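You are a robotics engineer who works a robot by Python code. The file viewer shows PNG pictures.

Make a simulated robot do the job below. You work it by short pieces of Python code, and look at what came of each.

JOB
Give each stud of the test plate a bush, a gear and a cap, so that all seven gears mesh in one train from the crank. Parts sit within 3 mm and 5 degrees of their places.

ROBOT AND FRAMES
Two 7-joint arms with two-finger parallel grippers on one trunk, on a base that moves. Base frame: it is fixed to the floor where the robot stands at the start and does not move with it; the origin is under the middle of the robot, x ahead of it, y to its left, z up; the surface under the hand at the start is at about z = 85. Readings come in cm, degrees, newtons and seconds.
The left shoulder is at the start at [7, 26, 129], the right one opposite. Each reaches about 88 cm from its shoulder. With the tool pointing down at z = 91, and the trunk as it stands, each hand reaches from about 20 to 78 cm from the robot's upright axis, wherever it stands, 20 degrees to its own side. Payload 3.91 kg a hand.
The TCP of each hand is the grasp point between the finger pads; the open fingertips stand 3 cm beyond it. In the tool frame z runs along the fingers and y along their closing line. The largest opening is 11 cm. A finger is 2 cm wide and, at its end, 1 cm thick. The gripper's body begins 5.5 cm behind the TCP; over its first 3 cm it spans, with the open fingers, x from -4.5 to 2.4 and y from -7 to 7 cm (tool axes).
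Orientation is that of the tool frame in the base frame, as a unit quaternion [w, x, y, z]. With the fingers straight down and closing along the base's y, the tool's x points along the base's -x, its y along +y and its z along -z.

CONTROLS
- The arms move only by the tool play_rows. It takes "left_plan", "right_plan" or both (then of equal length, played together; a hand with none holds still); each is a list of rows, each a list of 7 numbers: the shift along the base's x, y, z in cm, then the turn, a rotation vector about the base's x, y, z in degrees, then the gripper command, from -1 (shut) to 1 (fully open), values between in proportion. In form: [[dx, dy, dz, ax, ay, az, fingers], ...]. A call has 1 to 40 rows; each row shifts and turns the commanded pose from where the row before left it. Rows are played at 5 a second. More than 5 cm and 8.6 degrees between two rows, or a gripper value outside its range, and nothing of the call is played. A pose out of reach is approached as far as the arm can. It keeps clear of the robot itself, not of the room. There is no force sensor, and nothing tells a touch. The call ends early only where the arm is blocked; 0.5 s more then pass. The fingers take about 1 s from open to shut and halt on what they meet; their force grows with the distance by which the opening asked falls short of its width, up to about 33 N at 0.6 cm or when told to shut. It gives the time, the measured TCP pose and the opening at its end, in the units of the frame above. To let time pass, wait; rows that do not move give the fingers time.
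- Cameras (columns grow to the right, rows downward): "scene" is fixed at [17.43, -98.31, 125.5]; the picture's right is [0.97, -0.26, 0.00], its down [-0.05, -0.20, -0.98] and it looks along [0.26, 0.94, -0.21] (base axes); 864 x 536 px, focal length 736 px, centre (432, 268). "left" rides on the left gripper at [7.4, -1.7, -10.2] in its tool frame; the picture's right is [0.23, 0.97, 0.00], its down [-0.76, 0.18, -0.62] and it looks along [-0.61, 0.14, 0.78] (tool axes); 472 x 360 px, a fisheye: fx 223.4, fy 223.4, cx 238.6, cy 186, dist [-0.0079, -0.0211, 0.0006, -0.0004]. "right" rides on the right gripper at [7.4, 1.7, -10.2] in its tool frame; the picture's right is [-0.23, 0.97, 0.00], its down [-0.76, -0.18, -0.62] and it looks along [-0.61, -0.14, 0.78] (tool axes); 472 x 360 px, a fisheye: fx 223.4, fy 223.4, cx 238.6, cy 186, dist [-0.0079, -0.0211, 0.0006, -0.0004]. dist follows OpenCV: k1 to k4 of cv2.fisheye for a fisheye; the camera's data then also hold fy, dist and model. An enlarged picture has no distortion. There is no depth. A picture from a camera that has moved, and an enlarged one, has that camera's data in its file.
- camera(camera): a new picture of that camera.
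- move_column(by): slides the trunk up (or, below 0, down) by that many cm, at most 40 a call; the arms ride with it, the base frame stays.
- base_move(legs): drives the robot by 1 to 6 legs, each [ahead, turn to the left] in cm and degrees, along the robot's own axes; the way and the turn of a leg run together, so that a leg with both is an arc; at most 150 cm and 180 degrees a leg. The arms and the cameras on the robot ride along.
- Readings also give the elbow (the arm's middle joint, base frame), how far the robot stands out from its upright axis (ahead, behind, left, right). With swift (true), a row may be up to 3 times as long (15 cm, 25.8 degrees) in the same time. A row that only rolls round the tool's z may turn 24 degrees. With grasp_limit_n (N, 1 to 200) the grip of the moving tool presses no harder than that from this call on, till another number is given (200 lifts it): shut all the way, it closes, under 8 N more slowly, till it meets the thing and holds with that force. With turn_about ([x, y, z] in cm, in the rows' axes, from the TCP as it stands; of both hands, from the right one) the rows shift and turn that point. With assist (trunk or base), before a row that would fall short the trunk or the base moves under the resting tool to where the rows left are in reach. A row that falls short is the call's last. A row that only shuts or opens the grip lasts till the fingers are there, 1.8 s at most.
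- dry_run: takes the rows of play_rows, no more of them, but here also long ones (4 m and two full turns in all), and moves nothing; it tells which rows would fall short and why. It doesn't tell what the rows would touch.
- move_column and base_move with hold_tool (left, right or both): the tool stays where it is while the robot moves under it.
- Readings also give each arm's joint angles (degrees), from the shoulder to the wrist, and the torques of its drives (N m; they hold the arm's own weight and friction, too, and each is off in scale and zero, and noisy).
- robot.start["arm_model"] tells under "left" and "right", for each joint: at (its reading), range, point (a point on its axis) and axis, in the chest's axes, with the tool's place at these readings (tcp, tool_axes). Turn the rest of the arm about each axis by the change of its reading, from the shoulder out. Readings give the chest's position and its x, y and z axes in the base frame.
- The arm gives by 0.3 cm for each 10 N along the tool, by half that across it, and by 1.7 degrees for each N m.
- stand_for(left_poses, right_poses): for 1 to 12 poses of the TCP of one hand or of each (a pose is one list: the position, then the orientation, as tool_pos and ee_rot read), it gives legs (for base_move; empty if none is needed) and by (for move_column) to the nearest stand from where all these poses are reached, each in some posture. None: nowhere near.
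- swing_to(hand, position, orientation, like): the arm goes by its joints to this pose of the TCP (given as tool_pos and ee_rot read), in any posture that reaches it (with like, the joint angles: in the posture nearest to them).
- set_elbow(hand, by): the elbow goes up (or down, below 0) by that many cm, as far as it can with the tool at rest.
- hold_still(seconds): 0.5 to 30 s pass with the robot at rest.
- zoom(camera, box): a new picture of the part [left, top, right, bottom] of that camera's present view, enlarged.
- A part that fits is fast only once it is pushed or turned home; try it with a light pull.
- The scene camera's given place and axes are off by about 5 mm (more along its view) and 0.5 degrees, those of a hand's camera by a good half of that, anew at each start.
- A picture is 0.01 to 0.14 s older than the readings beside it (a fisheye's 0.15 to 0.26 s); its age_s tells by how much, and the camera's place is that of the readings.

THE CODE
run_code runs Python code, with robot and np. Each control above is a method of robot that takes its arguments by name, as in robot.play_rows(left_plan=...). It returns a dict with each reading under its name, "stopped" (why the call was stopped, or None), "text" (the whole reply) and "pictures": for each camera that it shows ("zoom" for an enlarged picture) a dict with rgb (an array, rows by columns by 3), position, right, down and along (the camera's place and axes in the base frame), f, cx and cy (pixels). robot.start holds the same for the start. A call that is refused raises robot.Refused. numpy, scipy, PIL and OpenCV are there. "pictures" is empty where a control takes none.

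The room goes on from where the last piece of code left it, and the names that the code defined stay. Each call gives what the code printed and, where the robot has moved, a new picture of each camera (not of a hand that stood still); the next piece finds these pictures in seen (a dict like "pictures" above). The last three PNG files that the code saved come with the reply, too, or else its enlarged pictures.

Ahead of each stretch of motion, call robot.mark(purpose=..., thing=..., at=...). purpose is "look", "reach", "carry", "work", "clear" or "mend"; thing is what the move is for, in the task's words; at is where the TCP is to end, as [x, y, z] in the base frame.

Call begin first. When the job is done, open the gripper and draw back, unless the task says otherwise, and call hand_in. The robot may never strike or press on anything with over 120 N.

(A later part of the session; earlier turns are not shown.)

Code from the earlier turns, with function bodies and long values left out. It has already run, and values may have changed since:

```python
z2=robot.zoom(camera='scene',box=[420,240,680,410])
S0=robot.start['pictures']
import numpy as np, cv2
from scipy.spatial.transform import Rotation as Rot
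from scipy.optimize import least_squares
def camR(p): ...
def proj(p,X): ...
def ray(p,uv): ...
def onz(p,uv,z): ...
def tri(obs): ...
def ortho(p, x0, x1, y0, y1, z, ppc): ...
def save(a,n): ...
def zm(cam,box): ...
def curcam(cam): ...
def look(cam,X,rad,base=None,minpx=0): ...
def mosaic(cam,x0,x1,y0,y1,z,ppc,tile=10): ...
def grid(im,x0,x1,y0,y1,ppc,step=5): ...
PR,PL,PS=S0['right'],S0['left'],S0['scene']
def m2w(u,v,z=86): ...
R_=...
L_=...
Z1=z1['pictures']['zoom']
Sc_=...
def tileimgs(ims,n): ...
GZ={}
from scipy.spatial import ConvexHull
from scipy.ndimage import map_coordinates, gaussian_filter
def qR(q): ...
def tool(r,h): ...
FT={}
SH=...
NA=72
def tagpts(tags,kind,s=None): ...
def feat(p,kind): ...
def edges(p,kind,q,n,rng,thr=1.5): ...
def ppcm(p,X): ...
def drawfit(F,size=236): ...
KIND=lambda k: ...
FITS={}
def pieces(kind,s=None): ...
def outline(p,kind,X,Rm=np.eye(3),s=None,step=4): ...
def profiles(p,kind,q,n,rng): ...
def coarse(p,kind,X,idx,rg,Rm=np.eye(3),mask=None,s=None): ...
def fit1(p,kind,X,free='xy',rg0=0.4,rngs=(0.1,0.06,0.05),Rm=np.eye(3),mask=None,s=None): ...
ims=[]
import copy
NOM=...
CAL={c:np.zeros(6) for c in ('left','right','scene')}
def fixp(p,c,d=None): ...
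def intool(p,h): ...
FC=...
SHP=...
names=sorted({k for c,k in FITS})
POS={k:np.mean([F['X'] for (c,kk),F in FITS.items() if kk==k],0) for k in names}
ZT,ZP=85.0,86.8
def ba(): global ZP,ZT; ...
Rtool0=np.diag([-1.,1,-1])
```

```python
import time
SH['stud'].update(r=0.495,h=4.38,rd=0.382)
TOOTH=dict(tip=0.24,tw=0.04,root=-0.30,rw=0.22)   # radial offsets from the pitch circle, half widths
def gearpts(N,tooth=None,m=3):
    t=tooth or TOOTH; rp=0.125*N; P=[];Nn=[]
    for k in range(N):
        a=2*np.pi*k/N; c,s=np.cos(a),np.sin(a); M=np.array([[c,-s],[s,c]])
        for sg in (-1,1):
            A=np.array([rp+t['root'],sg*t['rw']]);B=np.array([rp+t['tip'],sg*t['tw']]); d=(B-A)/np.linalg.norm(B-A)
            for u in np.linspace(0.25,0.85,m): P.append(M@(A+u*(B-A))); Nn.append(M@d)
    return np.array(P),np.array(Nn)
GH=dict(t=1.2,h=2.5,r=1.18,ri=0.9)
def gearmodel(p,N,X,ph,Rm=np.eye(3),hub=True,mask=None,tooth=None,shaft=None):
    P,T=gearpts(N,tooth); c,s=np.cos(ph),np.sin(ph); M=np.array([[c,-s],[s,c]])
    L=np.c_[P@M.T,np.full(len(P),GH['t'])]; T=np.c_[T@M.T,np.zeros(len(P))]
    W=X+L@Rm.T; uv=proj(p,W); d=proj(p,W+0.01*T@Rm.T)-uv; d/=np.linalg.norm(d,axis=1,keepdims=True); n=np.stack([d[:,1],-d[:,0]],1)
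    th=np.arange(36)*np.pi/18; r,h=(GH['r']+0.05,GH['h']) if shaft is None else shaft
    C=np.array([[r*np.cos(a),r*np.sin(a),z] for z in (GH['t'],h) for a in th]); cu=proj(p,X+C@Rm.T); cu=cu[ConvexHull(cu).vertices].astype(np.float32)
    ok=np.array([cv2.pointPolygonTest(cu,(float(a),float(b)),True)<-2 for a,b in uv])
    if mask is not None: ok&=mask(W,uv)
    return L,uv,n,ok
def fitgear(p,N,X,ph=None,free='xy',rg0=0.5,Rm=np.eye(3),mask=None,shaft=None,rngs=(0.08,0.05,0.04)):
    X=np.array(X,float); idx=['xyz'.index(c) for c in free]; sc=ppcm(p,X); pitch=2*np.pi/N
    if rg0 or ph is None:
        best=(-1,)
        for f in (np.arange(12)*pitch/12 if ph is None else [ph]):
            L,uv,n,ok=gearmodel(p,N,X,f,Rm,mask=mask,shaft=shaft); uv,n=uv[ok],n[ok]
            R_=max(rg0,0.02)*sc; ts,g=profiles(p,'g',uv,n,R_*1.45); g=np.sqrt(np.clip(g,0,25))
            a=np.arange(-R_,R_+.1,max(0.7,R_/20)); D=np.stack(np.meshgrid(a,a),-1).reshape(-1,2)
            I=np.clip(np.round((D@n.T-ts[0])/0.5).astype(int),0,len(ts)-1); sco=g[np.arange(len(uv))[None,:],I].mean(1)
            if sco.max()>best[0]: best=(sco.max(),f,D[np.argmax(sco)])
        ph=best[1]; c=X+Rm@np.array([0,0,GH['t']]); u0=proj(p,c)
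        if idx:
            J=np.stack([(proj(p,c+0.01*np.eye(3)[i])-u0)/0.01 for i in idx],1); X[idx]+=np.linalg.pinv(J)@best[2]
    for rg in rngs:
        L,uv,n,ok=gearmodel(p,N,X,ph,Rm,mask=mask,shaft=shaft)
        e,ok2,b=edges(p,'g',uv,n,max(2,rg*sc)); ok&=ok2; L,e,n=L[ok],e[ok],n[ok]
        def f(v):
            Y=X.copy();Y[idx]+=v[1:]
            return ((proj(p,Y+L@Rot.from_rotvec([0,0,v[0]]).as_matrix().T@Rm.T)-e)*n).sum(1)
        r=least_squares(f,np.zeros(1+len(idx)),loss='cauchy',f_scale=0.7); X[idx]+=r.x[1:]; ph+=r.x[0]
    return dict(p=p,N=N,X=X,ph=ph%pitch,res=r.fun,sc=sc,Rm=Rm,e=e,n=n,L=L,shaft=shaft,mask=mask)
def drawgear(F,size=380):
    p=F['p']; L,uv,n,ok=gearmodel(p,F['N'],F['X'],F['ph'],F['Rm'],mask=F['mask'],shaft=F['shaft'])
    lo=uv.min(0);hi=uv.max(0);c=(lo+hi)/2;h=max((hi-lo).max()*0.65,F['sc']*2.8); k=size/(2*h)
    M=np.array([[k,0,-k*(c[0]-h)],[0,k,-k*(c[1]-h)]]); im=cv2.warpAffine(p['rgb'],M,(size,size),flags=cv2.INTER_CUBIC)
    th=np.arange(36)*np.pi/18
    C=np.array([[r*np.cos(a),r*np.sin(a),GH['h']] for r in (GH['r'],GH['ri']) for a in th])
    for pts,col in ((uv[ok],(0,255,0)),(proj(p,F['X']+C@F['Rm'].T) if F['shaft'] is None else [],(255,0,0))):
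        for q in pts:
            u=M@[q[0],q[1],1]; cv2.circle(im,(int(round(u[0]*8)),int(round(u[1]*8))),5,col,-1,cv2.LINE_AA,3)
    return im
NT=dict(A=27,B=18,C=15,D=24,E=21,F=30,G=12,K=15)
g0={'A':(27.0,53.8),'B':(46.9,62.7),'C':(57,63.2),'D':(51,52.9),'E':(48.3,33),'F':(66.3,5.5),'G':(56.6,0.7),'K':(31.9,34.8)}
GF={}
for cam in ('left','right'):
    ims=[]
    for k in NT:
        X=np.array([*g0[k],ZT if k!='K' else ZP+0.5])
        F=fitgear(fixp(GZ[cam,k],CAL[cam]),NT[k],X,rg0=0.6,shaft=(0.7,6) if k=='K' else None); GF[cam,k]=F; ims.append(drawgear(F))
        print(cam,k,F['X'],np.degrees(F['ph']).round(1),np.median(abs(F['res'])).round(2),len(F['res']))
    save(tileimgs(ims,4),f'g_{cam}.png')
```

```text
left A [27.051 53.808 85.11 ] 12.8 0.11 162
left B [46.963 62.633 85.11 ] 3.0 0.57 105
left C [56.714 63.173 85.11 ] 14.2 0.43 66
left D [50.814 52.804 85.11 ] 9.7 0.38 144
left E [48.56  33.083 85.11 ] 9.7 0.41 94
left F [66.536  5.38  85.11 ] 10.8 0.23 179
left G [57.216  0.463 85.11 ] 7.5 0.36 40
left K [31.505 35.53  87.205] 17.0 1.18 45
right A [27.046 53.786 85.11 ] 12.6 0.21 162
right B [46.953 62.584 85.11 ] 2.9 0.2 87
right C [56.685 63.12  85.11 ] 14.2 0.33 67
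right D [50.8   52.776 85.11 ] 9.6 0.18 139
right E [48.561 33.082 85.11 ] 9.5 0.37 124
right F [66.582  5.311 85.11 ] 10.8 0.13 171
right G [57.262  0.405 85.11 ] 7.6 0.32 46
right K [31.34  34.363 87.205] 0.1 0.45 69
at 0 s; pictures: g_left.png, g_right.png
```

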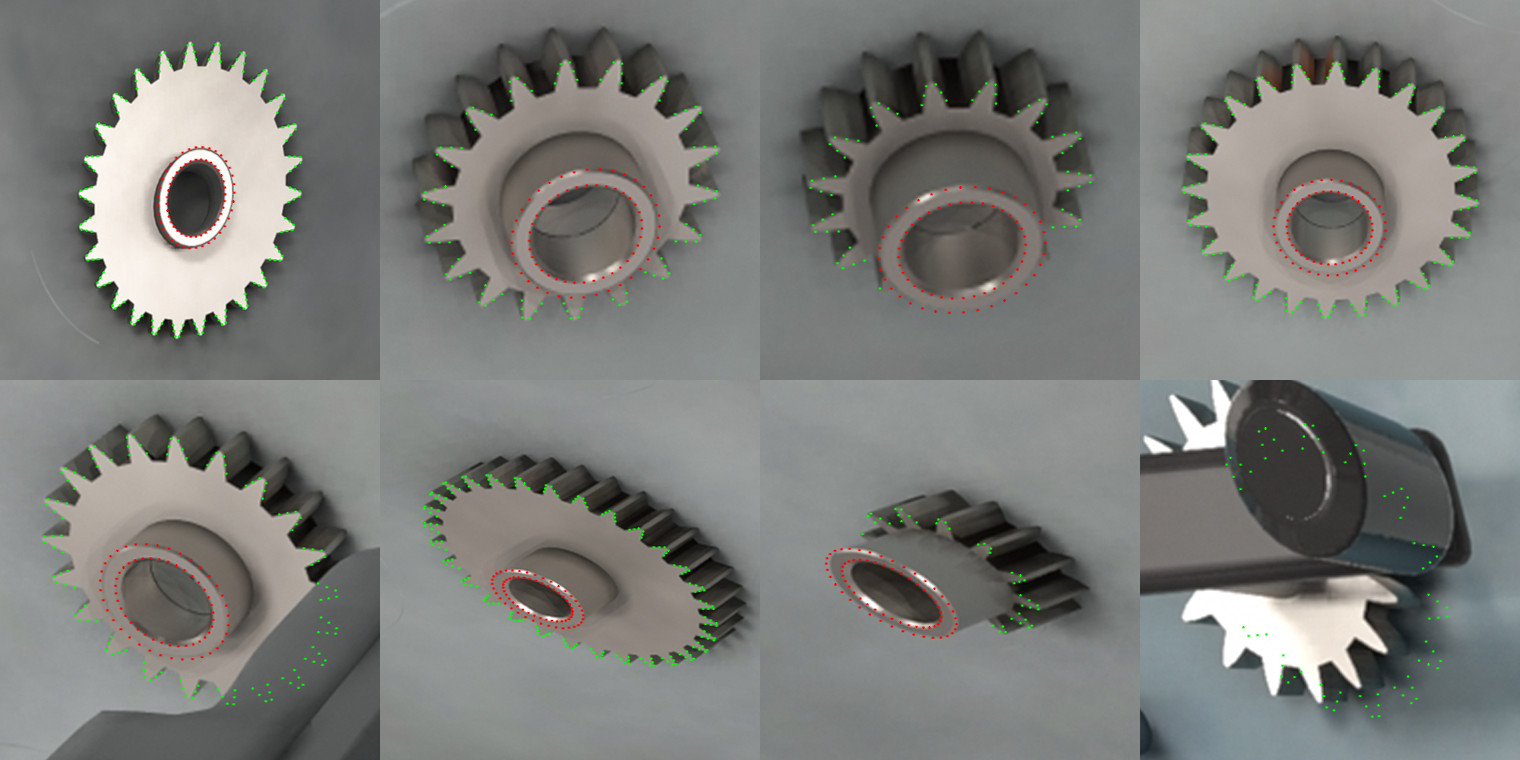

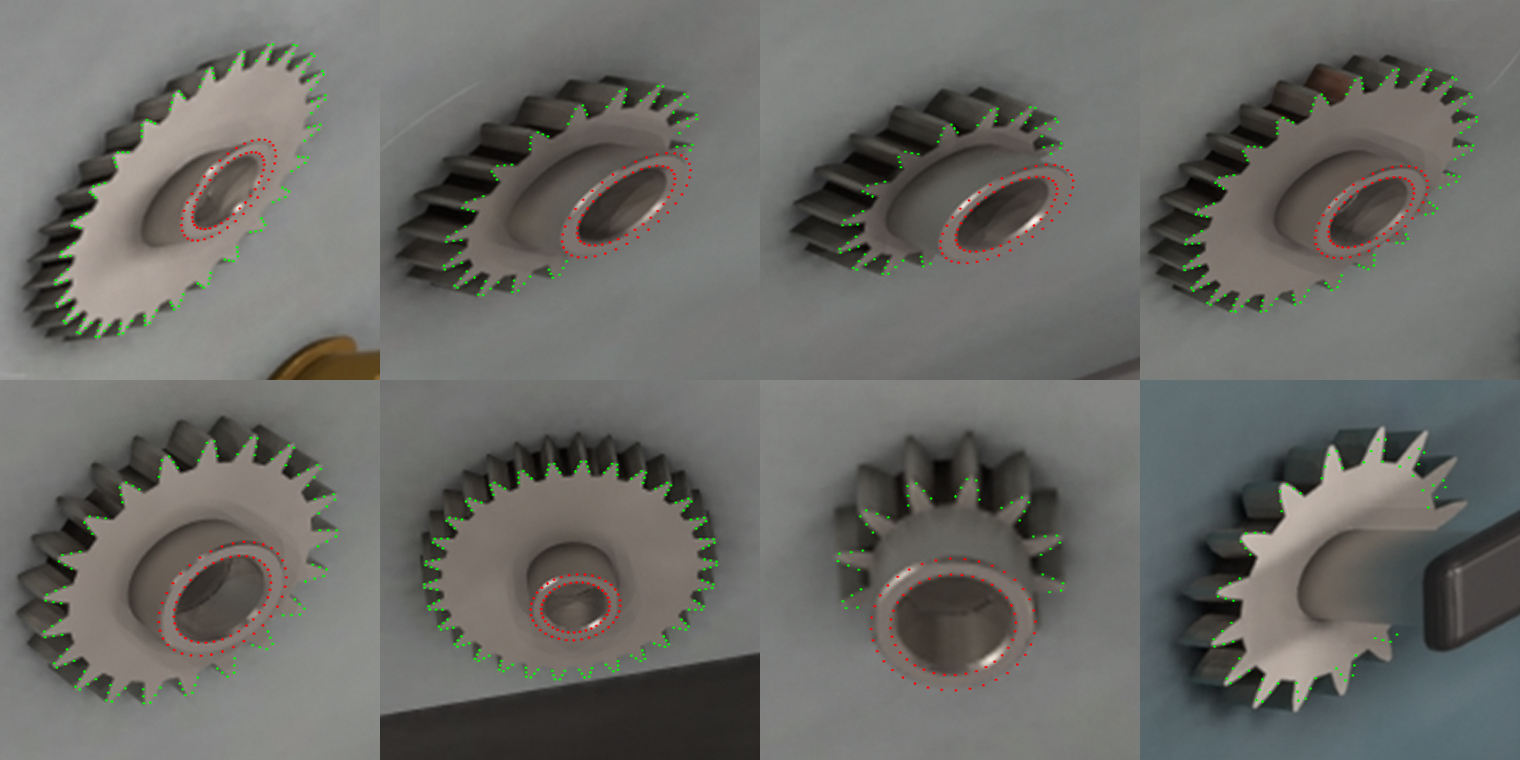

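```python
GH['h']=2.4
ims=[]
for N in (15,16,17):
    F=fitgear(fixp(GZ['right','K'],CAL['right']),N,[31.35,34.5,ZP+0.5],rg0=0.4,shaft=(0.7,6)); ims.append(drawgear(F))
    print(N,F['X'],np.degrees(F['ph']).round(1),np.median(abs(F['res'])).round(2),np.linalg.norm(F['X'][:2]-POS['S1'][:2])/0.125)
    if N==16: GF['right','K']=F
save(tileimgs(ims,3),'k.png')
cS=fixp(Z1,CAL['scene']); cR=fixp(PR,CAL['right']); cL=fixp(PL,CAL['left']); cS2=fixp(z2['pictures']['zoom'],CAL['scene']); cS0=fixp(PS,CAL['scene'])
print('handle top',tri([(cS,(298,57)),(cR,proj(PR,m2w(323,669))),(cL,proj(PL,m2w(505,697)))]))
print('arm end',tri([(cS,(333,139)),(cR,proj(PR,m2w(455,658))),(cL,proj(PL,m2w(560,673)))]))
n_=np.array([0.958,0.286,0]); 
for uv in [(0,241),(150,194),(310,146)]:
    X=onz(cR,proj(PR,m2w(*uv)),ZT); print('rear R',X,X@n_)
for uv in [(0,223),(150,178),(330,122)]:
    X=onz(cL,proj(PL,m2w(*uv)),ZT); print('rear L',X,X@n_)
for uv in [(168,215),(473,333),(571,311),(860,428)]:
    X=onz(cS2,uv,ZT); print('card/rear',X,X@n_)
A_=onz(cS2,(168,215),ZT);B_=onz(cS2,(473,333),ZT); u_=(A_-B_)/np.linalg.norm(A_-B_)
for uv,Q in (((257,22),A_),((574,103),B_)):
    d=ray(cS2,uv); t=((Q-cS2['position'])@u_)/(d@u_); X=cS2['position']+t*d; print('card top',X,X@n_)
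```

```text
15 [31.307 34.371 87.205] 1.0 0.51 42.4542375747148
16 [31.355 34.512 87.205] 16.6 0.28 43.03470388560029
17 [31.434 34.647 87.205] 8.6 0.47 43.44450385444845
handle top (array([30.162, 38.485, 96.579]), [np.float64(0.07620430994927867), np.float64(0.08355338008298586), np.float64(0.04817452704759696)])
arm end (array([31.536, 33.683, 92.655]), [np.float64(0.06078568066395292), np.float64(0.050097395270729955), np.float64(0.03069305167776309)])
rear R [63.6   72.376 85.11 ] 81.62847991243137
rear R [67.065 61.294 85.11 ] 81.77832517132917
rear R [70.6   49.486 85.11 ] 81.7877780759126
rear L [64.374 69.819 85.11 ] 81.6385784349014
rear L [67.512 59.016 85.11 ] 81.55482770282684
rear L [71.409 46.086 85.11 ] 81.5905684727527
card/rear [63.449 44.2   85.11 ] 73.42547276480143
card/rear [72.271 15.768 85.11 ] 73.74523995763562
card/rear [79.52  18.103 85.11 ] 81.35720825300108
card/rear [84.386 -3.088 85.11 ] 79.95859046776806
card top [70.224 46.302 97.5  ] 80.51692243599739
card top [78.897 17.824 97.508] 80.6807891161878
at 0 s; pictures: k.png
```

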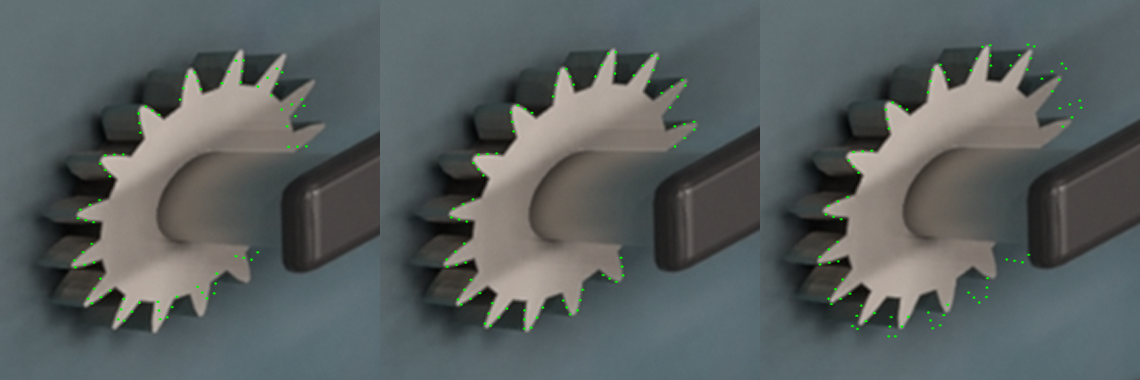

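```python
from scipy.spatial.transform import Slerp
R0=np.diag([-1.,1,-1])
def Rq(yaw=0,tilt=0): return Rot.from_euler('z',yaw,degrees=True).as_matrix()@Rot.from_euler('y',-tilt,degrees=True).as_matrix()@R0
def gcmd(w): return float(np.clip(w/5.5-1,-1,1))
CMD={'left':dict(p=np.array([37.36,50.9,111.58]),R=R0.copy(),g=1.0),'right':dict(p=np.array([31.4,4.1,122.1]),R=R0.copy(),g=1.0)}
def longrows(h,poses,start=None):
    c=start or CMD[h]; p,R=c['p'],c['R']; rows=[]
    for q,Q in poses:
        rows.append([*(np.array(q)-p),*np.degrees(Rot.from_matrix(Q@R.T).as_rotvec()),0.0]); p,R=np.array(q,float),Q
    return [[float(a) for a in r] for r in rows]
GP={k:(GF['left',k]['X']+GF['right',k]['X'])/2 for k in 'ABCDEFG'}; GP['K']=GF['right','K']['X']
GPH={k:(GF['left',k]['ph']+GF['right',k]['ph'])/2 for k in 'ABCDEFG'}; GPH['K']=GF['right','K']['ph']
def tcpfor(X,tipz,R): return np.array([X[0],X[1],tipz])-3*R[:,2]
for nm,X,yaw,tilt,S in [('b1',POS['b1'],0,0,'S1'),('b4',POS['b4'],16,15,'S4'),('b7',POS['b7'],0,0,'S7'),('C',GP['C'],10,0,'S2'),('F',GP['F'],0,0,'S3'),('G',GP['G'],0,0,'S4'),('c7',POS['c7'],0,0,'S1'),('c5',POS['c5'],10,25,'S6'),('c6',POS['c6'],10,30,'S7')]:
    R=Rq(yaw,tilt); R2=Rq(0,tilt)
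    r=robot.dry_run(left_plan=longrows('left',[(tcpfor(X,94,R),R),(tcpfor(X,85.6,R),R),(tcpfor(X,96,R),R),(tcpfor(POS[S],96,R2),R2),(tcpfor(POS[S],88,R2),R2)]))
    print(nm,r['text'])
print(r.keys())
print(robot.dry_run(right_plan=longrows('right',[([30,-22,122],R0)]))['text'])
print('machine',tri([(cS0,(716,371)),(cR,(75,222))]),tri([(cS0,(716,371)),(cR,(44,258))]))
```

```text
b1 left hand would fall short: row 4, 5 (row 4: joint 2, 7 at its end (1 is at the shoulder); short by 1.2 cm and 0.0 degrees; another posture of the arm reaches the last pose; with assist the robot looks for a place from which the rows are in reach)
b4 left hand would fall short: row 1, 2, 3, 4, 5 (row 1: joint 1, 2 at its end (1 is at the shoulder); short by 2.2 cm and 1.0 degrees; another posture of the arm reaches the last pose; with assist the robot looks for a place from which the rows are in reach)
b7 left hand would fall short: row 1, 2, 3, 4, 5 (row 1: joint 1, 2 at its end (1 is at the shoulder); short by 12.5 cm and 0.0 degrees; another posture of the arm reaches the last pose; with assist the robot looks for a place from which the rows are in reach)
C left hand would fall short: row 1, 2, 3, 4, 5 (row 1: joint 1 at its end (1 is at the shoulder); short by 2.9 cm and 1.0 degrees; the last pose is in reach with the trunk moved by -5.0 cm; with assist the robot looks for a place from which the rows are in reach)
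F left hand would fall short: row 1, 2, 3, 4, 5 (row 1: joint 1, 2 at its end (1 is at the shoulder); short by 27.9 cm and 0.0 degrees; another posture of the arm reaches the last pose; with assist the robot looks for a place from which the rows are in reach)
G left hand would fall short: row 1, 2, 3, 4, 5 (row 1: joint 1, 2 at its end (1 is at the shoulder); short by 27.7 cm and 0.0 degrees; another posture of the arm reaches the last pose; with assist the robot looks for a place from which the rows are in reach)
c7 left hand would fall short: row 4, 5 (row 4: joint 2, 4 at its end (1 is at the shoulder); short by 16.4 cm and 0.0 degrees; another posture of the arm reaches the last pose; with assist the robot looks for a place from which the rows are in reach)
c5 left hand would fall short: row 1, 2, 3, 4, 5 (row 1: joint 1, 2 at its end (1 is at the shoulder); short by 27.1 cm and 12.0 degrees; another posture of the arm reaches the last pose; with assist the robot looks for a place from which the rows are in reach)
c6 left hand would fall short: row 1, 2, 3, 4, 5 (row 1: joint 1, 2 at its end (1 is at the shoulder); short by 33.5 cm and 17.0 degrees; another posture of the arm reaches the last pose; with assist the robot looks for a place from which the rows are in reach)
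dict_keys(['stopped', 'text', 'left hand would fall short', 'pictures'])
right hand would fall short: row 1 (row 1: joint 1, 3, 4 at its end (1 is at the shoulder); short by 5.6 cm and 0.0 degrees; the last pose is in reach with the trunk moved by -5.0 cm; with assist the robot looks for a place from which the rows are in reach)
machine (array([ 53.316, -48.11 , 102.279]), [np.float64(2.965110881403005), np.float64(2.9651108814029965)]) (array([ 50.669, -56.542, 110.347]), [np.float64(2.900124503498497), np.float64(2.900124503498488)])
at 0 s; pictures: scene
```

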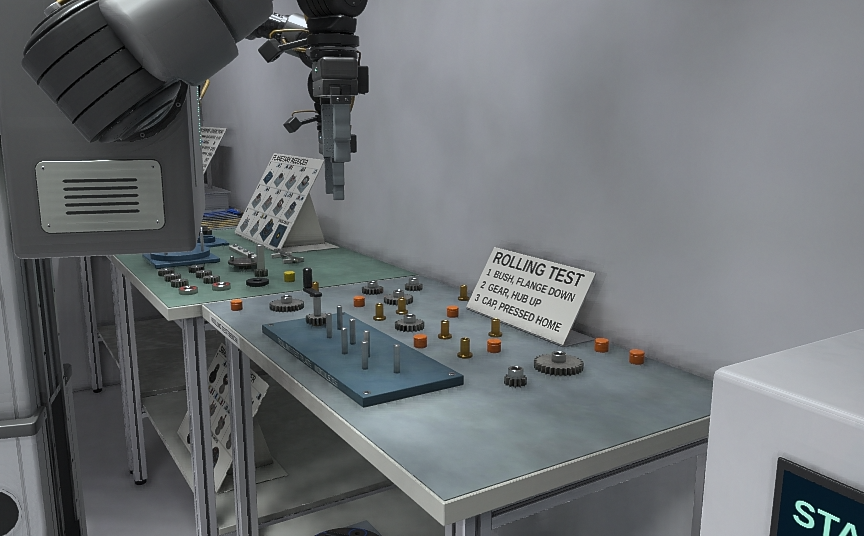

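```python
AM=robot.start['arm_model']
def rotm(a,t):
    K=np.array([[0,-a[2],a[1]],[a[2],0,-a[0]],[-a[1],a[0],0]]); return np.eye(3)+np.sin(t)*K+(1-np.cos(t))*K@K
AMn={h:dict(at=np.array(m['at']),rng=np.array(m['range']),pt=np.array(m['point']),ax=np.array(m['axis'])/np.linalg.norm(m['axis'],axis=1,keepdims=True),tcp=np.array(m['tcp']),R=np.array(m['tool_axes']).T) for h,m in AM.items()}
def fk(h,q,chest=np.array([0,0,129.09])):
    m=AMn[h]; R=np.eye(3); t=np.zeros(3); P=[];A=[]
    for i in range(7):
        P.append(R@m['pt'][i]+t+chest); A.append(R@m['ax'][i])
        Q=rotm(m['ax'][i],np.radians(q[i]-m['at'][i])); t=t+R@(m['pt'][i]-Q@m['pt'][i]); R=R@Q
    return R@m['tcp']+t+chest,R@m['R'],np.array(P),np.array(A)
def ik(h,p,R,q0,chest=np.array([0,0,129.09]),it=60,mid=0.0):
    m=AMn[h]; q=np.array(q0,float); lo,hi=m['rng'].T
    for _ in range(it):
        t,Q,P,A=fk(h,q,chest); e=np.r_[p-t,Rot.from_matrix(R@Q.T).as_rotvec()*20]
        J=np.r_[np.cross(A,t-P).T,A.T*20]; Ji=J.T@np.linalg.inv(J@J.T+1.0*np.eye(6)); dq=np.degrees(Ji@e)
        if mid:
            u=(q-(lo+hi)/2)/((hi-lo)/2); dq+=(np.eye(7)-np.linalg.pinv(J)@J)@(-mid*u**5)
        dq*=min(1,15/max(1e-9,abs(dq).max())); q=np.clip(q+dq,lo,hi)
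        if not mid and np.linalg.norm(e)<0.01: break
    t,Q,P,A=fk(h,q,chest); e=np.r_[p-t,Rot.from_matrix(R@Q.T).as_rotvec()*20]
    return q,np.linalg.norm(e),P
rs=np.random.RandomState(0)
def sols(h,p,R,chest,n=30):
    m=AMn[h]; out=[]
    for _ in range(n):
        q,e,P=ik(h,p,R,rs.uniform(*m['rng'].T),chest)
        if e<0.05: out.append((q,P[3]))
    return out
for nm,X in (('S1',POS['S1']),('S7',POS['S7']),('b1',POS['b1'])):
    print(nm)
    for q,el in sorted(sols('left',tcpfor(X,88,R0),R0,np.array([0,0,129.09]),40),key=lambda s:s[1][2]): print('  ',q.round(0),el.round(0))
```

```text
S1
   [ 72.  51. -94. 132. -84. -21. 171.] [ 32.  53. 121.]
   [ 72.  51. -94. 132. -84. -21. 171.] [ 32.  53. 121.]
   [ 73.  51. -96. 132. -83. -21. 171.] [ 32.  53. 121.]
   [ 98. -23. 135. 132.  52. -21. 171.] [ 43.  13. 132.]
   [ 104.   37. -147.  132.  -44.  -21.  171.] [ 38.  47. 134.]
   [ 104.   37. -147.  132.  -44.  -21.  171.] [ 38.  47. 134.]
   [104. -16. 147. 132.  39. -21. 171.] [ 43.  17. 135.]
   [104. -16. 147. 132.  39. -21. 171.] [ 43.  17. 135.]
   [104. -16. 147. 132.  39. -21. 171.] [ 43.  17. 135.]
S7
   [  89.    5. -116.  111.  -66.   -9. -166.] [ 45.  26. 127.]
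   [ 104.   -7. -139.  113.  -38.   -3. -159.] [ 44.  20. 136.]
   [ 107.   -9. -143.  113.  -33.   -3. -158.] [ 43.  18. 137.]
   [ 109.  -12. -147.  113.  -27.   -2. -156.] [ 42.  16. 138.]
b1
   [ 15.  82. -29.  92. -77.  -8.  94.] [ 11.  63. 123.]
   [ 24.  84. -41.  93. -74.  -7.  95.] [ 12.  63. 124.]
   [ 28.  84. -46.  93. -73.  -6.  96.] [ 12.  63. 125.]
   [ 40.  85. -59.  93. -71.  -5.  96.] [ 12.  63. 126.]
   [ 51.  85. -72.  94. -69.  -4.  97.] [ 12.  63. 126.]
   [ 57.  86. -79.  94. -69.  -4.  97.] [ 12.  63. 126.]
   [  89.   85. -114.   94.  -65.   -2.   99.] [ 13.  63. 128.]
   [ 113.   84. -142.   95.  -60.   -0.  100.] [ 14.  63. 129.]
   [-66.  97.  36.  95. -60.   0. 101.] [ 14.  63. 129.]
   [-60.  98.  28.  96. -58.   1. 102.] [ 14.  63. 130.]
   [-55.  99.  20.  96. -55.   2. 103.] [ 15.  63. 131.]
   [ 97.  25. 123.  96.  54.   3. 149.] [ 40.  45. 131.]
   [-48. 106.   5.  97. -45.   5. 107.] [ 17.  62. 134.]
   [-47. 111.  -3.  98. -37.   7. 110.] [ 19.  61. 136.]
at 0 s; pictures: none, as the robot has not moved
```

```python
def margin(h,q):
    lo,hi=AMn[h]['rng'].T; return np.minimum(q-lo,hi-q)
def best(h,p,R,st):
    bx,hd,tz=st; B=Rot.from_euler('z',-hd,degrees=True).as_matrix()
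    p=B@p-[bx,0,0]; R=B@R; ch=np.array([0,0,129.09+tz]); m=AMn[h]
    q0=[90,45,-105,100,-60,0,140] if h=='left' else [100,0,-100,100,-60,10,-140]
    q,e,P=ik(h,p,R,q0,ch,it=30,mid=8); q,e,P=ik(h,p,R,q,ch,it=15)
    return q,e,P[3]
tests=[('left','S1',POS['S1'],88,-20,0),('left','S2',POS['S2'],88,-25,0),('left','S2',POS['S2'],94,-25,0),('left','S3',POS['S3'],94,-30,0),('left','S7',POS['S7'],88,-50,0),('left','C',GP['C'],86.5,10,0),('left','b4',POS['b4'],86.5,5,20),('left','c7',POS['c7'],85.6,0,0),('left','c2',POS['c2'],85.6,-10,0),
 ('right','S3',POS['S3'],88,0,0),('right','S7',POS['S7'],94,0,0),('right','F',GP['F'],86.5,0,0),('right','b7',POS['b7'],86.5,10,0),('right','b5',POS['b5'],86.5,10,0),('right','c5',POS['c5'],85.8,10,25),('right','c6',POS['c6'],85.8,5,25),('right','S7',POS['S7'],90,0,25)]
for st in [(0,0,0),(0,10,-5),(0,16,-5),(0,16,-10)]:
    print(st)
    for h,nm,X,z,yaw,tilt in tests:
        R=Rq(yaw,tilt); q,e,el=best(h,tcpfor(X,z,R),R,st); print('  ',h,nm,q.round(0),'err %.1f'%e,'margin %.0f'%margin(h,q).min(),el.round(0))
```

```text
(0, 0, 0)
   left S1 [  85.   49. -115.  132.  -70.  -21.  151.] err 0.0 margin 12 [ 34.  52. 126.]
   left S2 [  87.   38. -120.  137.  -69.  -25.  161.] err 0.0 margin 7 [ 38.  47. 126.]
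   left S2 [ 100.   36. -123.  144.  -67.  -17.  167.] err 0.4 margin 0 [ 39.  46. 133.]
   left S3 [  99.   29. -119.  137.  -67.  -12.  163.] err 0.0 margin 7 [ 41.  42. 133.]
   left S7 [  88.    6. -113.  110.  -69.  -10.  144.] err 0.0 margin 15 [ 45.  27. 126.]
   left C [  81.   38. -132.   23.  -58.   39.   99.] err 0.0 margin 15 [ 37.  48. 122.]
   left b4 [ 73.  49. -90.  60. -54.  -8. 104.] err 0.0 margin 30 [ 33.  53. 121.]
   left c7 [  55.  103. -103.  125.  -44.  -18.  103.] err 0.0 margin 19 [  2.  64. 132.]
   left c2 [  82.   38. -105.   66.  -69.    2.  110.] err 0.0 margin 15 [ 38.  47. 124.]
   right S3 [  81.  -23. -108.   64.  -75.   -1. -170.] err 12.3 margin 0 [ 40.  -9. 123.]
   right S7 [ 102.  -13. -117.  100.  -59.    6. -158.] err 0.0 margin 10 [ 43. -15. 135.]
   right F [  80.  -23. -147.    8.   -5.   70. -158.] err 17.2 margin 0 [ 40. -10. 120.]
   right b7 [  82.  -22. -147.   17.   -2.   59. -150.] err 20.3 margin 0 [ 41. -11. 122.]
   right b5 [  80.  -23. -147.   15.  -13.   60. -156.] err 23.2 margin 0 [ 40. -10. 121.]
   right c5 [  83.  -20. -147.   20.   -3.   36. -160.] err 18.6 margin 0 [ 41. -11. 122.]
   right c6 [  82.  -19. -147.   17.   -5.   39. -162.] err 19.3 margin 0 [ 41. -12. 121.]
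   right S7 [  94.  -23. -120.  108.  -75.  -25. -137.] err 0.1 margin 0 [ 41.  -9. 130.]
(0, 10, -5)
   left S1 [  96.   36. -115.  129.  -70.  -10.  150.] err 0.0 margin 14 [ 39.  46. 126.]
   left S2 [  97.   27. -118.  134.  -68.  -12.  158.] err 0.0 margin 10 [ 42.  41. 127.]
   left S2 [ 108.   27. -117.  139.  -66.   -3.  162.] err 0.0 margin 5 [ 41.  41. 133.]
   left S3 [ 106.   20. -114.  131.  -67.    0.  158.] err 0.0 margin 13 [ 42.  36. 133.]
   left S7 [  95.   -5. -111.  105.  -68.   -0.  139.] err 0.0 margin 16 [ 44.  20. 126.]
   left C [  86.   22. -147.   19.  -43.   60.  117.] err 7.2 margin 0 [ 42.  39. 119.]
   left b4 [ 82.  32. -94.  48. -59.  -3. 100.] err 0.0 margin 25 [ 40.  44. 119.]
   left c7 [ 70.  92. -93. 128. -70. -14. 113.] err 0.0 margin 14 [  8.  64. 123.]
   left c2 [  88.   20. -111.   54.  -71.   11.  106.] err 0.0 margin 13 [ 43.  36. 122.]
   right S3 [  96.  -23. -112.   81.  -67.    9. -153.] err 2.2 margin 0 [ 41.  -9. 126.]
   right S7 [ 108.   -1. -114.  113.  -61.    7. -147.] err 0.0 margin 22 [ 43. -22. 134.]
   right F [  97.  -14. -147.   47.  -33.   46. -172.] err 7.1 margin 0 [ 43. -15. 126.]
   right b7 [  87.  -22. -147.   17.   -2.   67. -150.] err 14.6 margin 0 [ 41. -10. 120.]
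   right b5 [  93.  -23. -147.   35.  -40.   49. -172.] err 13.5 margin 0 [ 41. -10. 123.]
   right c5 [  83.  -22. -147.   14.  -20.   45. -172.] err 17.3 margin 0 [ 41. -10. 118.]
   right c6 [  84.  -16. -147.   17.  -24.   42. -172.] err 15.7 margin 0 [ 42. -14. 118.]
   right S7 [ 105.  -18. -121.  122.  -73.  -19. -121.] err 0.0 margin 5 [ 41. -12. 132.]
(0, 16, -5)
   left S1 [  96.   28. -114.  123.  -69.   -7.  146.] err 0.0 margin 15 [ 42.  41. 126.]
   left S2 [  96.   21. -116.  128.  -68.   -9.  153.] err 0.0 margin 16 [ 43.  37. 127.]
   left S2 [ 106.   21. -114.  133.  -66.   -1.  157.] err 0.0 margin 11 [ 42.  37. 133.]
   left S3 [ 105.   14. -112.  124.  -67.    2.  152.] err 0.0 margin 17 [ 43.  32. 133.]
   left S7 [  95.  -11. -110.   98.  -69.    2.  133.] err 0.0 margin 12 [ 44.  16. 126.]
   left C [  84.   16. -147.   10.  -10.   73.  148.] err 15.6 margin 0 [ 43.  35. 118.]
   left b4 [ 83.  18. -99.  30. -58.   5.  95.] err 0.0 margin 26 [ 44.  34. 119.]
   left c7 [  80.   82. -100.  125.  -74.  -13.  115.] err 0.0 margin 10 [ 15.  63. 122.]
   left c2 [  87.    6. -116.   37.  -72.   19.   98.] err 0.0 margin 12 [ 45.  27. 121.]
   right S3 [  98.  -20. -115.   89.  -63.    8. -145.] err 0.0 margin 3 [ 41. -11. 128.]
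   right S7 [ 107.    5. -113.  119.  -63.    4. -142.] err 0.0 margin 21 [ 44. -26. 134.]
   right F [ 101.   -4. -147.   60.  -35.   37. -172.] err 4.3 margin 0 [ 44. -22. 128.]
   right b7 [  85.  -23. -147.   12.   -4.   72. -151.] err 16.2 margin 0 [ 41. -10. 119.]
   right b5 [  96.  -23. -147.   45.  -42.   42. -172.] err 6.6 margin 0 [ 41. -10. 125.]
   right c5 [  92.  -13. -147.   37.  -29.   26. -172.] err 11.2 margin 0 [ 44. -16. 122.]
   right c6 [  93.   -6. -147.   42.  -29.   23. -172.] err 10.9 margin 0 [ 45. -21. 124.]
   right S7 [ 106.  -16. -124.  127.  -73.  -20. -113.] err 0.0 margin 7 [ 42. -13. 132.]
(0, 16, -10)
   left S1 [ 104.   28. -114.  126.  -69.   -0.  149.] err 0.0 margin 15 [ 41.  41. 126.]
   left S2 [ 105.   21. -115.  132.  -67.   -2.  157.] err 0.0 margin 12 [ 42.  37. 127.]
   left S2 [ 114.   22. -112.  135.  -65.    7.  159.] err 0.0 margin 9 [ 40.  38. 133.]
   left S3 [ 113.   15. -110.  126.  -66.   10.  154.] err 0.0 margin 18 [ 42.  33. 132.]
   left S7 [ 102.  -10. -108.  102.  -68.    8.  136.] err 0.0 margin 13 [ 43.  16. 126.]
   left C [  91.   15. -147.   17.  -30.   71.  131.] err 14.7 margin 0 [ 44.  34. 117.]
   left b4 [ 88.  20. -99.  36. -62.   4.  98.] err 0.0 margin 22 [ 44.  36. 117.]
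   left c7 [  92.   84. -102.  130.  -82.   -6.  119.] err 0.0 margin 2 [ 14.  63. 119.]
   left c2 [  93.    8. -117.   44.  -73.   21.  102.] err 0.0 margin 11 [ 45.  29. 120.]
   right S3 [ 106.  -19. -113.   92.  -61.   14. -142.] err 0.0 margin 4 [ 41. -11. 128.]
   right S7 [ 114.    6. -111.  121.  -62.   11. -140.] err 0.0 margin 22 [ 42. -27. 134.]
   right F [ 107.   -3. -147.   64.  -36.   39. -172.] err 3.6 margin 0 [ 44. -22. 127.]
   right b7 [  92.  -23. -147.   17.  -15.   73. -160.] err 13.1 margin 0 [ 41. -10. 117.]
   right b5 [ 103.  -23. -145.   51.  -41.   45. -170.] err 5.4 margin 0 [ 41. -10. 125.]
   right c5 [  99.  -12. -147.   45.  -30.   26. -172.] err 10.2 margin 0 [ 44. -17. 122.]
   right c6 [ 100.   -5. -147.   49.  -30.   24. -172.] err 10.3 margin 0 [ 44. -21. 123.]
   right S7 [ 115.  -14. -119.  131.  -71.  -13. -113.] err 0.0 margin 9 [ 40. -14. 133.]
at 0 s; pictures: none, as the robot has not moved
```

```python
def best(h,p,R,st,seeds=None):
    bx,hd,tz=st; B=Rot.from_euler('z',-hd,degrees=True).as_matrix()
    p=B@p-[bx,0,0]; R=B@R; ch=np.array([0,0,129.09+tz]); sg=1 if h=='left' else -1
    out=[]
    for q0 in seeds or [[85,10,-100,80,-65,0,sg*120],[80,-10,-85,50,-65,-10,sg*120],[80,40,-100,50,-60,0,sg*120]]:
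        q,e,P=ik(h,p,R,q0,ch,it=40)
        if e<0.05:
            q2,e2,P2=ik(h,p,R,q,ch,it=15,mid=3); q2,e2,P2=ik(h,p,R,q2,ch,it=15)
            if e2<0.05: q,e,P=q2,e2,P2
        out.append((round(e,1),-margin(h,q).min(),q,P[3]))
    o=min(out,key=lambda a:a[:2]); return o[2],o[0],o[3]
def rep(tests,sts):
    for st in sts:
        print(st)
        for h,nm,X,z,yaw,tilt in tests:
            R=Rq(yaw,tilt); q,e,el=best(h,tcpfor(X,z,R),R,st); print('  ',h,nm,z,yaw,tilt,q.round(0),'err %.1f'%e,'margin %.0f'%margin(h,q).min(),el.round(0))
T=[('left','C',GP['C'],86.5,10,0),('left','C',GP['C'],93,10,0),('left','F',GP['F'],86.5,-30,0),('left','F',GP['F'],86.5,-30,15),('left','G',GP['G'],86.5,-40,0),('left','b6',POS['b6'],86.5,-30,0),('left','b7',POS['b7'],86.5,-10,0),('left','c4',POS['c4'],85.6,-20,0),
   ('left','c5',POS['c5'],85.8,0,30),('left','c6',POS['c6'],85.8,0,35),('left','c6',POS['c6'],85.8,0,45),
   ('right','F',GP['F'],86.5,0,0),('right','G',GP['G'],86.5,0,0),('right','S3',POS['S3'],88,0,0),('right','S4',POS['S4'],88,0,0),('right','c6',POS['c6'],85.8,10,40),('right','c5',POS['c5'],85.8,10,40)]
rep(T,[(0,0,0),(0,0,-10),(0,0,-20)])
```

```text
(0, 0, 0)
   left C 86.5 10 0 [  80.   38. -132.   22.  -59.   40.   98.] err 0.0 margin 15 [ 37.  48. 122.]
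   left C 93 10 0 [  88.   42. -122.   26.  -72.   29.   89.] err 0.0 margin 12 [ 37.  49. 126.]
   left F 86.5 -30 0 [  82.  -18. -147.   22.  -50.   47.  123.] err 2.6 margin 0 [ 42.  12. 122.]
   left F 86.5 -30 15 [  80.    3. -103.   54.  -60.   -6.  111.] err 0.0 margin 24 [ 44.  25. 122.]
   left G 86.5 -40 0 [  83.   -7. -109.   55.  -71.    4.  114.] err 0.0 margin 13 [ 44.  18. 123.]
   left b6 86.5 -30 0 [  83.   17. -107.   85.  -71.   -4.  128.] err 0.0 margin 13 [ 44.  34. 124.]
   left b7 86.5 -10 0 [  83.   19. -106.   58.  -71.    4.  120.] err 0.0 margin 13 [ 43.  35. 124.]
   left c4 85.6 -20 0 [  82.   13. -106.   66.  -71.    0.  124.] err 0.0 margin 13 [ 44.  32. 123.]
   left c5 85.8 0 30 [ 73.   1. -89.  30. -47. -22. 111.] err 0.0 margin 24 [ 43.  23. 118.]
   left c6 85.8 0 35 [ 63. -16. -27.  10.  -0. -42.  31.] err 0.0 margin 7 [ 40.  14. 115.]
   left c6 85.8 0 45 [ 68.  -6. -93.  28. -27. -30. 108.] err 0.0 margin 17 [ 42.  19. 115.]
   right F 86.5 0 0 [  82.  -22. -147.   16.   -3.   65. -157.] err 17.6 margin 0 [ 41. -10. 122.]
   right G 86.5 0 0 [  98.  -17. -147.   66.  -32.   28. -172.] err 2.6 margin 0 [ 43. -13. 131.]
   right S3 88 0 0 [  78.  -23. -102.   62.  -80.   -7. -172.] err 12.1 margin 0 [ 40.  -8. 121.]
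   right S4 88 0 0 [  76.  -23. -100.   77.  -84.  -11. -166.] err 4.1 margin 0 [ 39.  -8. 120.]
   right c6 85.8 10 40 [  78.  -20. -147.   21.  -12.   19. -170.] err 15.4 margin 0 [ 41. -12. 119.]
   right c5 85.8 10 40 [  73.  -23. -147.    7.  -16.   25. -170.] err 15.8 margin 0 [ 39. -10. 116.]
(0, 0, -10)
   left C 86.5 10 0 [  92.   43. -121.   28.  -77.   27.   88.] err 0.0 margin 7 [ 36.  50. 119.]
   left C 93 10 0 [ 101.   43. -128.   30.  -82.   30.   86.] err 0.0 margin 2 [ 36.  50. 123.]
   left F 86.5 -30 0 [  94.  -15. -134.   30.  -68.   40.  111.] err 0.0 margin 8 [ 43.  14. 119.]
   left F 86.5 -30 15 [  91.    6. -101.   63.  -67.   -1.  118.] err 0.0 margin 17 [ 45.  27. 119.]
   left G 86.5 -40 0 [  95.   -5. -108.   65.  -75.   12.  121.] err 0.0 margin 9 [ 44.  20. 121.]
   left b6 86.5 -30 0 [  96.   18. -106.   93.  -75.    5.  134.] err 0.0 margin 9 [ 44.  35. 122.]
   left b7 86.5 -10 0 [  94.   21. -108.   67.  -77.   10.  126.] err 0.0 margin 7 [ 43.  37. 121.]
   left c4 85.6 -20 0 [  94.   16. -107.   76.  -76.    7.  130.] err 0.0 margin 8 [ 44.  33. 121.]
   left c5 85.8 0 30 [ 85.   5. -96.  46. -58. -18. 127.] err 0.0 margin 26 [ 45.  26. 115.]
   left c6 85.8 0 35 [ 81.  -9. -87.  23. -51. -24. 113.] err 0.0 margin 14 [ 43.  17. 113.]
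   left c6 85.8 0 45 [ 77.   1. -88.  47. -43. -38. 118.] err 0.0 margin 24 [ 44.  23. 111.]
   right F 86.5 0 0 [  94.  -23. -147.   23.  -24.   68. -172.] err 10.9 margin 0 [ 41. -10. 119.]
   right G 86.5 0 0 [ 111.  -15. -146.   75.  -32.   33. -172.] err 0.0 margin 0 [ 42. -14. 130.]
   right S3 88 0 0 [  92.  -23.  -96.   70.  -84.    4. -167.] err 10.3 margin 0 [ 41.  -8. 120.]
   right S4 88 0 0 [  92.  -23.  -95.   86.  -84.    2. -157.] err 3.6 margin 0 [ 41.  -8. 120.]
   right c6 85.8 10 40 [  89.  -23. -147.   26.  -23.   21. -172.] err 12.6 margin 0 [ 41. -10. 116.]
   right c5 85.8 10 40 [  84.  -23. -147.   15.  -24.   26. -172.] err 13.4 margin 0 [ 41. -10. 113.]
(0, 0, -20)
   left C 86.5 10 0 [ 106.   41. -137.   31.  -82.   37.   87.] err 0.0 margin 2 [ 36.  49. 115.]
   left C 93 10 0 [ 114.   36. -147.   30.  -82.   53.   86.] err 6.0 margin 0 [ 37.  47. 120.]
   left F 86.5 -30 0 [ 105.  -15. -136.   35.  -71.   49.  112.] err 0.0 margin 8 [ 42.  14. 116.]
   left F 86.5 -30 15 [ 101.    6. -101.   66.  -72.    7.  122.] err 0.0 margin 12 [ 44.  27. 116.]
   left G 86.5 -40 0 [ 107.   -5. -108.   68.  -78.   23.  123.] err 0.0 margin 6 [ 43.  20. 119.]
   left b6 86.5 -30 0 [ 109.   18. -108.   96.  -76.   17.  137.] err 0.0 margin 8 [ 42.  35. 120.]
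   left b7 86.5 -10 0 [ 107.   21. -113.   70.  -79.   21.  128.] err 0.0 margin 5 [ 42.  37. 119.]
   left c4 85.6 -20 0 [ 106.   15. -110.   79.  -78.   18.  133.] err 0.0 margin 6 [ 43.  33. 119.]
   left c5 85.8 0 30 [ 95.   6. -96.  49. -67. -13. 132.] err 0.0 margin 17 [ 45.  27. 112.]
   left c6 85.8 0 35 [ 90.  -7. -85.  29. -62. -23. 119.] err 0.0 margin 16 [ 44.  18. 110.]
   left c6 85.8 0 45 [ 86.   2. -84.  51. -57. -38. 125.] err 0.0 margin 25 [ 45.  24. 107.]
   right F 86.5 0 0 [ 107.  -23. -147.   31.  -26.   72. -172.] err 9.0 margin 0 [ 40. -10. 116.]
   right G 86.5 0 0 [ 122.  -14. -142.   78.  -34.   42. -172.] err 0.0 margin 0 [ 39. -15. 126.]
   right S3 88 0 0 [ 113.  -23.  -96.   75.  -77.   23. -161.] err 8.9 margin 0 [ 38.  -8. 122.]
   right S4 88 0 0 [ 111.  -23.  -92.   90.  -78.   19. -153.] err 2.3 margin 0 [ 38.  -8. 121.]
   right c6 85.8 10 40 [ 105.  -23. -147.   42.  -23.   21. -172.] err 11.3 margin 0 [ 41. -10. 116.]
   right c5 85.8 10 40 [ 101.  -23. -147.   32.  -29.   24. -172.] err 9.5 margin 0 [ 41. -10. 113.]
at 0 s; pictures: none, as the robot has not moved
```

```python
for p,y in (([38,-18,120],-25),([40,-18,118],-25),([42,-20,118],-30)):
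    print(p,robot.dry_run(right_plan=longrows('right',[(p,Rq(y))]))['text'])
q0=AMn['left']['at']
for nm,z,yaw in (('b1',102,0),('b2',102,-10),('b3',102,-10)):
    R=Rq(yaw); p=np.array([*POS[nm][:2],z])
    for seed in ([90,45,-105,100,-60,0,120],[70,70,-85,100,-70,0,120]):
        q,e,P=ik('left',p,R,seed)
        path=np.array([fk('left',q0+(q-q0)*t)[0] for t in np.linspace(0,1,9)]); el=np.array([fk('left',q0+(q-q0)*t)[2][3] for t in np.linspace(0,1,5)])
        print(nm,q.round(0),round(e,2),'\n',path.round(0).tolist(),'\n elbow',el.round(0).tolist())
T=[('left','S2',POS['S2'],93.2,-35,0),('left','S2',POS['S2'],93.2,-90,10),('left','S3',POS['S3'],93.2,-90,14),('left','C',GP['C'],86.5,20,10),('left','F',GP['F'],86.5,-30,14),('left','G',GP['G'],86.5,-50,0),('left','b4',POS['b4'],86.5,10,18),('left','b7',POS['b7'],86.5,-10,0),('left','B',GP['B'],86.5,0,0)]
rep(T,[(0,0,0),(0,0,5)])
```

```text
[38, -18, 120] every row is in reach
[40, -18, 118] every row is in reach
[42, -20, 118] every row is in reach
b1 [ 110.   89. -111.   99.  -84.    0.  100.] 2.91 
 [[37.0, 51.0, 112.0], [35.0, 56.0, 112.0], [33.0, 60.0, 111.0], [31.0, 62.0, 109.0], [30.0, 63.0, 107.0], [31.0, 63.0, 104.0], [32.0, 62.0, 102.0], [34.0, 62.0, 102.0], [36.0, 62.0, 102.0]] 
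 elbow [[16.0, 59.0, 146.0], [7.0, 62.0, 142.0], [4.0, 63.0, 135.0], [6.0, 64.0, 130.0], [11.0, 64.0, 129.0]]
b1 [ 85.  89. -85.  99. -84.  -0. 100.] 3.25 
 [[37.0, 51.0, 112.0], [36.0, 56.0, 112.0], [34.0, 59.0, 111.0], [33.0, 61.0, 110.0], [32.0, 63.0, 108.0], [32.0, 63.0, 106.0], [33.0, 63.0, 104.0], [35.0, 62.0, 102.0], [37.0, 62.0, 102.0]] 
 elbow [[16.0, 59.0, 146.0], [8.0, 61.0, 142.0], [5.0, 63.0, 137.0], [6.0, 64.0, 131.0], [11.0, 64.0, 129.0]]
b2 [ 102.   60. -108.  116.  -80.    2.  135.] 0.0 
 [[37.0, 51.0, 112.0], [34.0, 54.0, 110.0], [33.0, 54.0, 106.0], [32.0, 52.0, 103.0], [34.0, 49.0, 100.0], [36.0, 45.0, 98.0], [39.0, 42.0, 98.0], [41.0, 40.0, 99.0], [44.0, 41.0, 102.0]] 
 elbow [[16.0, 59.0, 146.0], [8.0, 63.0, 138.0], [10.0, 64.0, 128.0], [19.0, 62.0, 126.0], [28.0, 57.0, 132.0]]
b2 [  97.   61. -101.  115.  -84.    1.  134.] 0.01 
 [[37.0, 51.0, 112.0], [34.0, 54.0, 110.0], [33.0, 55.0, 107.0], [32.0, 53.0, 103.0], [34.0, 50.0, 100.0], [36.0, 46.0, 99.0], [38.0, 43.0, 98.0], [41.0, 41.0, 99.0], [44.0, 41.0, 102.0]] 
 elbow [[16.0, 59.0, 146.0], [8.0, 63.0, 138.0], [10.0, 64.0, 129.0], [19.0, 62.0, 125.0], [28.0, 57.0, 131.0]]
b3 [ 102.   57. -110.   99.  -79.    5.  122.] 0.0 
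 [[37.0, 51.0, 112.0], [35.0, 55.0, 110.0], [33.0, 56.0, 106.0], [34.0, 54.0, 102.0], [36.0, 51.0, 99.0], [39.0, 48.0, 97.0], [42.0, 44.0, 97.0], [46.0, 43.0, 98.0], [50.0, 44.0, 102.0]] 
 elbow [[16.0, 59.0, 146.0], [8.0, 63.0, 137.0], [11.0, 64.0, 128.0], [21.0, 61.0, 125.0], [30.0, 56.0, 133.0]]
b3 [  96.   58. -101.   99.  -84.    3.  121.] 0.01 
 [[37.0, 51.0, 112.0], [35.0, 55.0, 110.0], [34.0, 56.0, 107.0], [34.0, 55.0, 103.0], [36.0, 52.0, 99.0], [38.0, 49.0, 97.0], [42.0, 46.0, 97.0], [46.0, 44.0, 99.0], [50.0, 44.0, 102.0]] 
 elbow [[16.0, 59.0, 146.0], [9.0, 63.0, 137.0], [11.0, 64.0, 128.0], [20.0, 61.0, 125.0], [30.0, 56.0, 131.0]]
(0, 0, 0)
   left S2 93.2 -35 0 [  88.   40. -106.  144.  -81.  -15.  158.] err 0.3 margin 0 [ 38.  48. 127.]
   left S2 93.2 -90 10 [  89.   52. -109.  143.  -68.  -16.   87.] err 0.0 margin 1 [ 33.  54. 127.]
   left S3 93.2 -90 14 [  87.   47. -106.  136.  -65.  -13.   85.] err 0.0 margin 8 [ 35.  51. 127.]
   left C 86.5 20 10 [  78.   55. -102.   50.  -59.    5.  108.] err 0.0 margin 25 [ 30.  55. 123.]
   left F 86.5 -30 14 [  80.    2. -103.   52.  -60.   -4.  110.] err 0.0 margin 24 [ 44.  25. 122.]
   left G 86.5 -50 0 [  83.   -7. -111.   55.  -70.    6.  105.] err 0.0 margin 14 [ 44.  18. 124.]
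   left b4 86.5 10 18 [ 77.  47. -99.  59. -54.  -5. 112.] err 0.0 margin 30 [ 34.  52. 123.]
   left b7 86.5 -10 0 [  83.   19. -106.   58.  -71.    4.  120.] err 0.0 margin 13 [ 43.  35. 124.]
   left B 86.5 0 0 [  81.   65. -106.   66.  -66.    6.   93.] err 0.0 margin 18 [ 26.  59. 125.]
(0, 0, 5)
   left S2 93.2 -35 0 [  84.   39. -115.  138.  -74.  -24.  151.] err 0.0 margin 6 [ 38.  48. 130.]
   left S2 93.2 -90 10 [  80.   51. -109.  137.  -64.  -23.   79.] err 0.0 margin 7 [ 32.  54. 129.]
   left S3 93.2 -90 14 [ 72.  47. -96. 131. -69. -19.  78.] err 0.0 margin 13 [ 33.  52. 125.]
   left C 86.5 20 10 [  72.   51. -102.   42.  -54.    8.  107.] err 0.0 margin 30 [ 32.  53. 125.]
   left F 86.5 -30 14 [ 72.  -0. -95.  41. -59. -10.  99.] err 0.0 margin 23 [ 43.  23. 122.]
   left G 86.5 -50 0 [  76.  -10. -108.   45.  -69.    2.   97.] err 0.0 margin 13 [ 43.  17. 124.]
   left b4 86.5 10 18 [ 72.  44. -99.  52. -48.  -3. 109.] err 0.0 margin 36 [ 35.  50. 124.]
   left b7 86.5 -10 0 [  77.   16. -106.   50.  -67.    3.  116.] err 0.0 margin 17 [ 43.  34. 125.]
   left B 86.5 0 0 [  73.   61. -106.   60.  -60.    8.   92.] err 0.0 margin 24 [ 27.  58. 127.]
at 0 s; pictures: scene
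```

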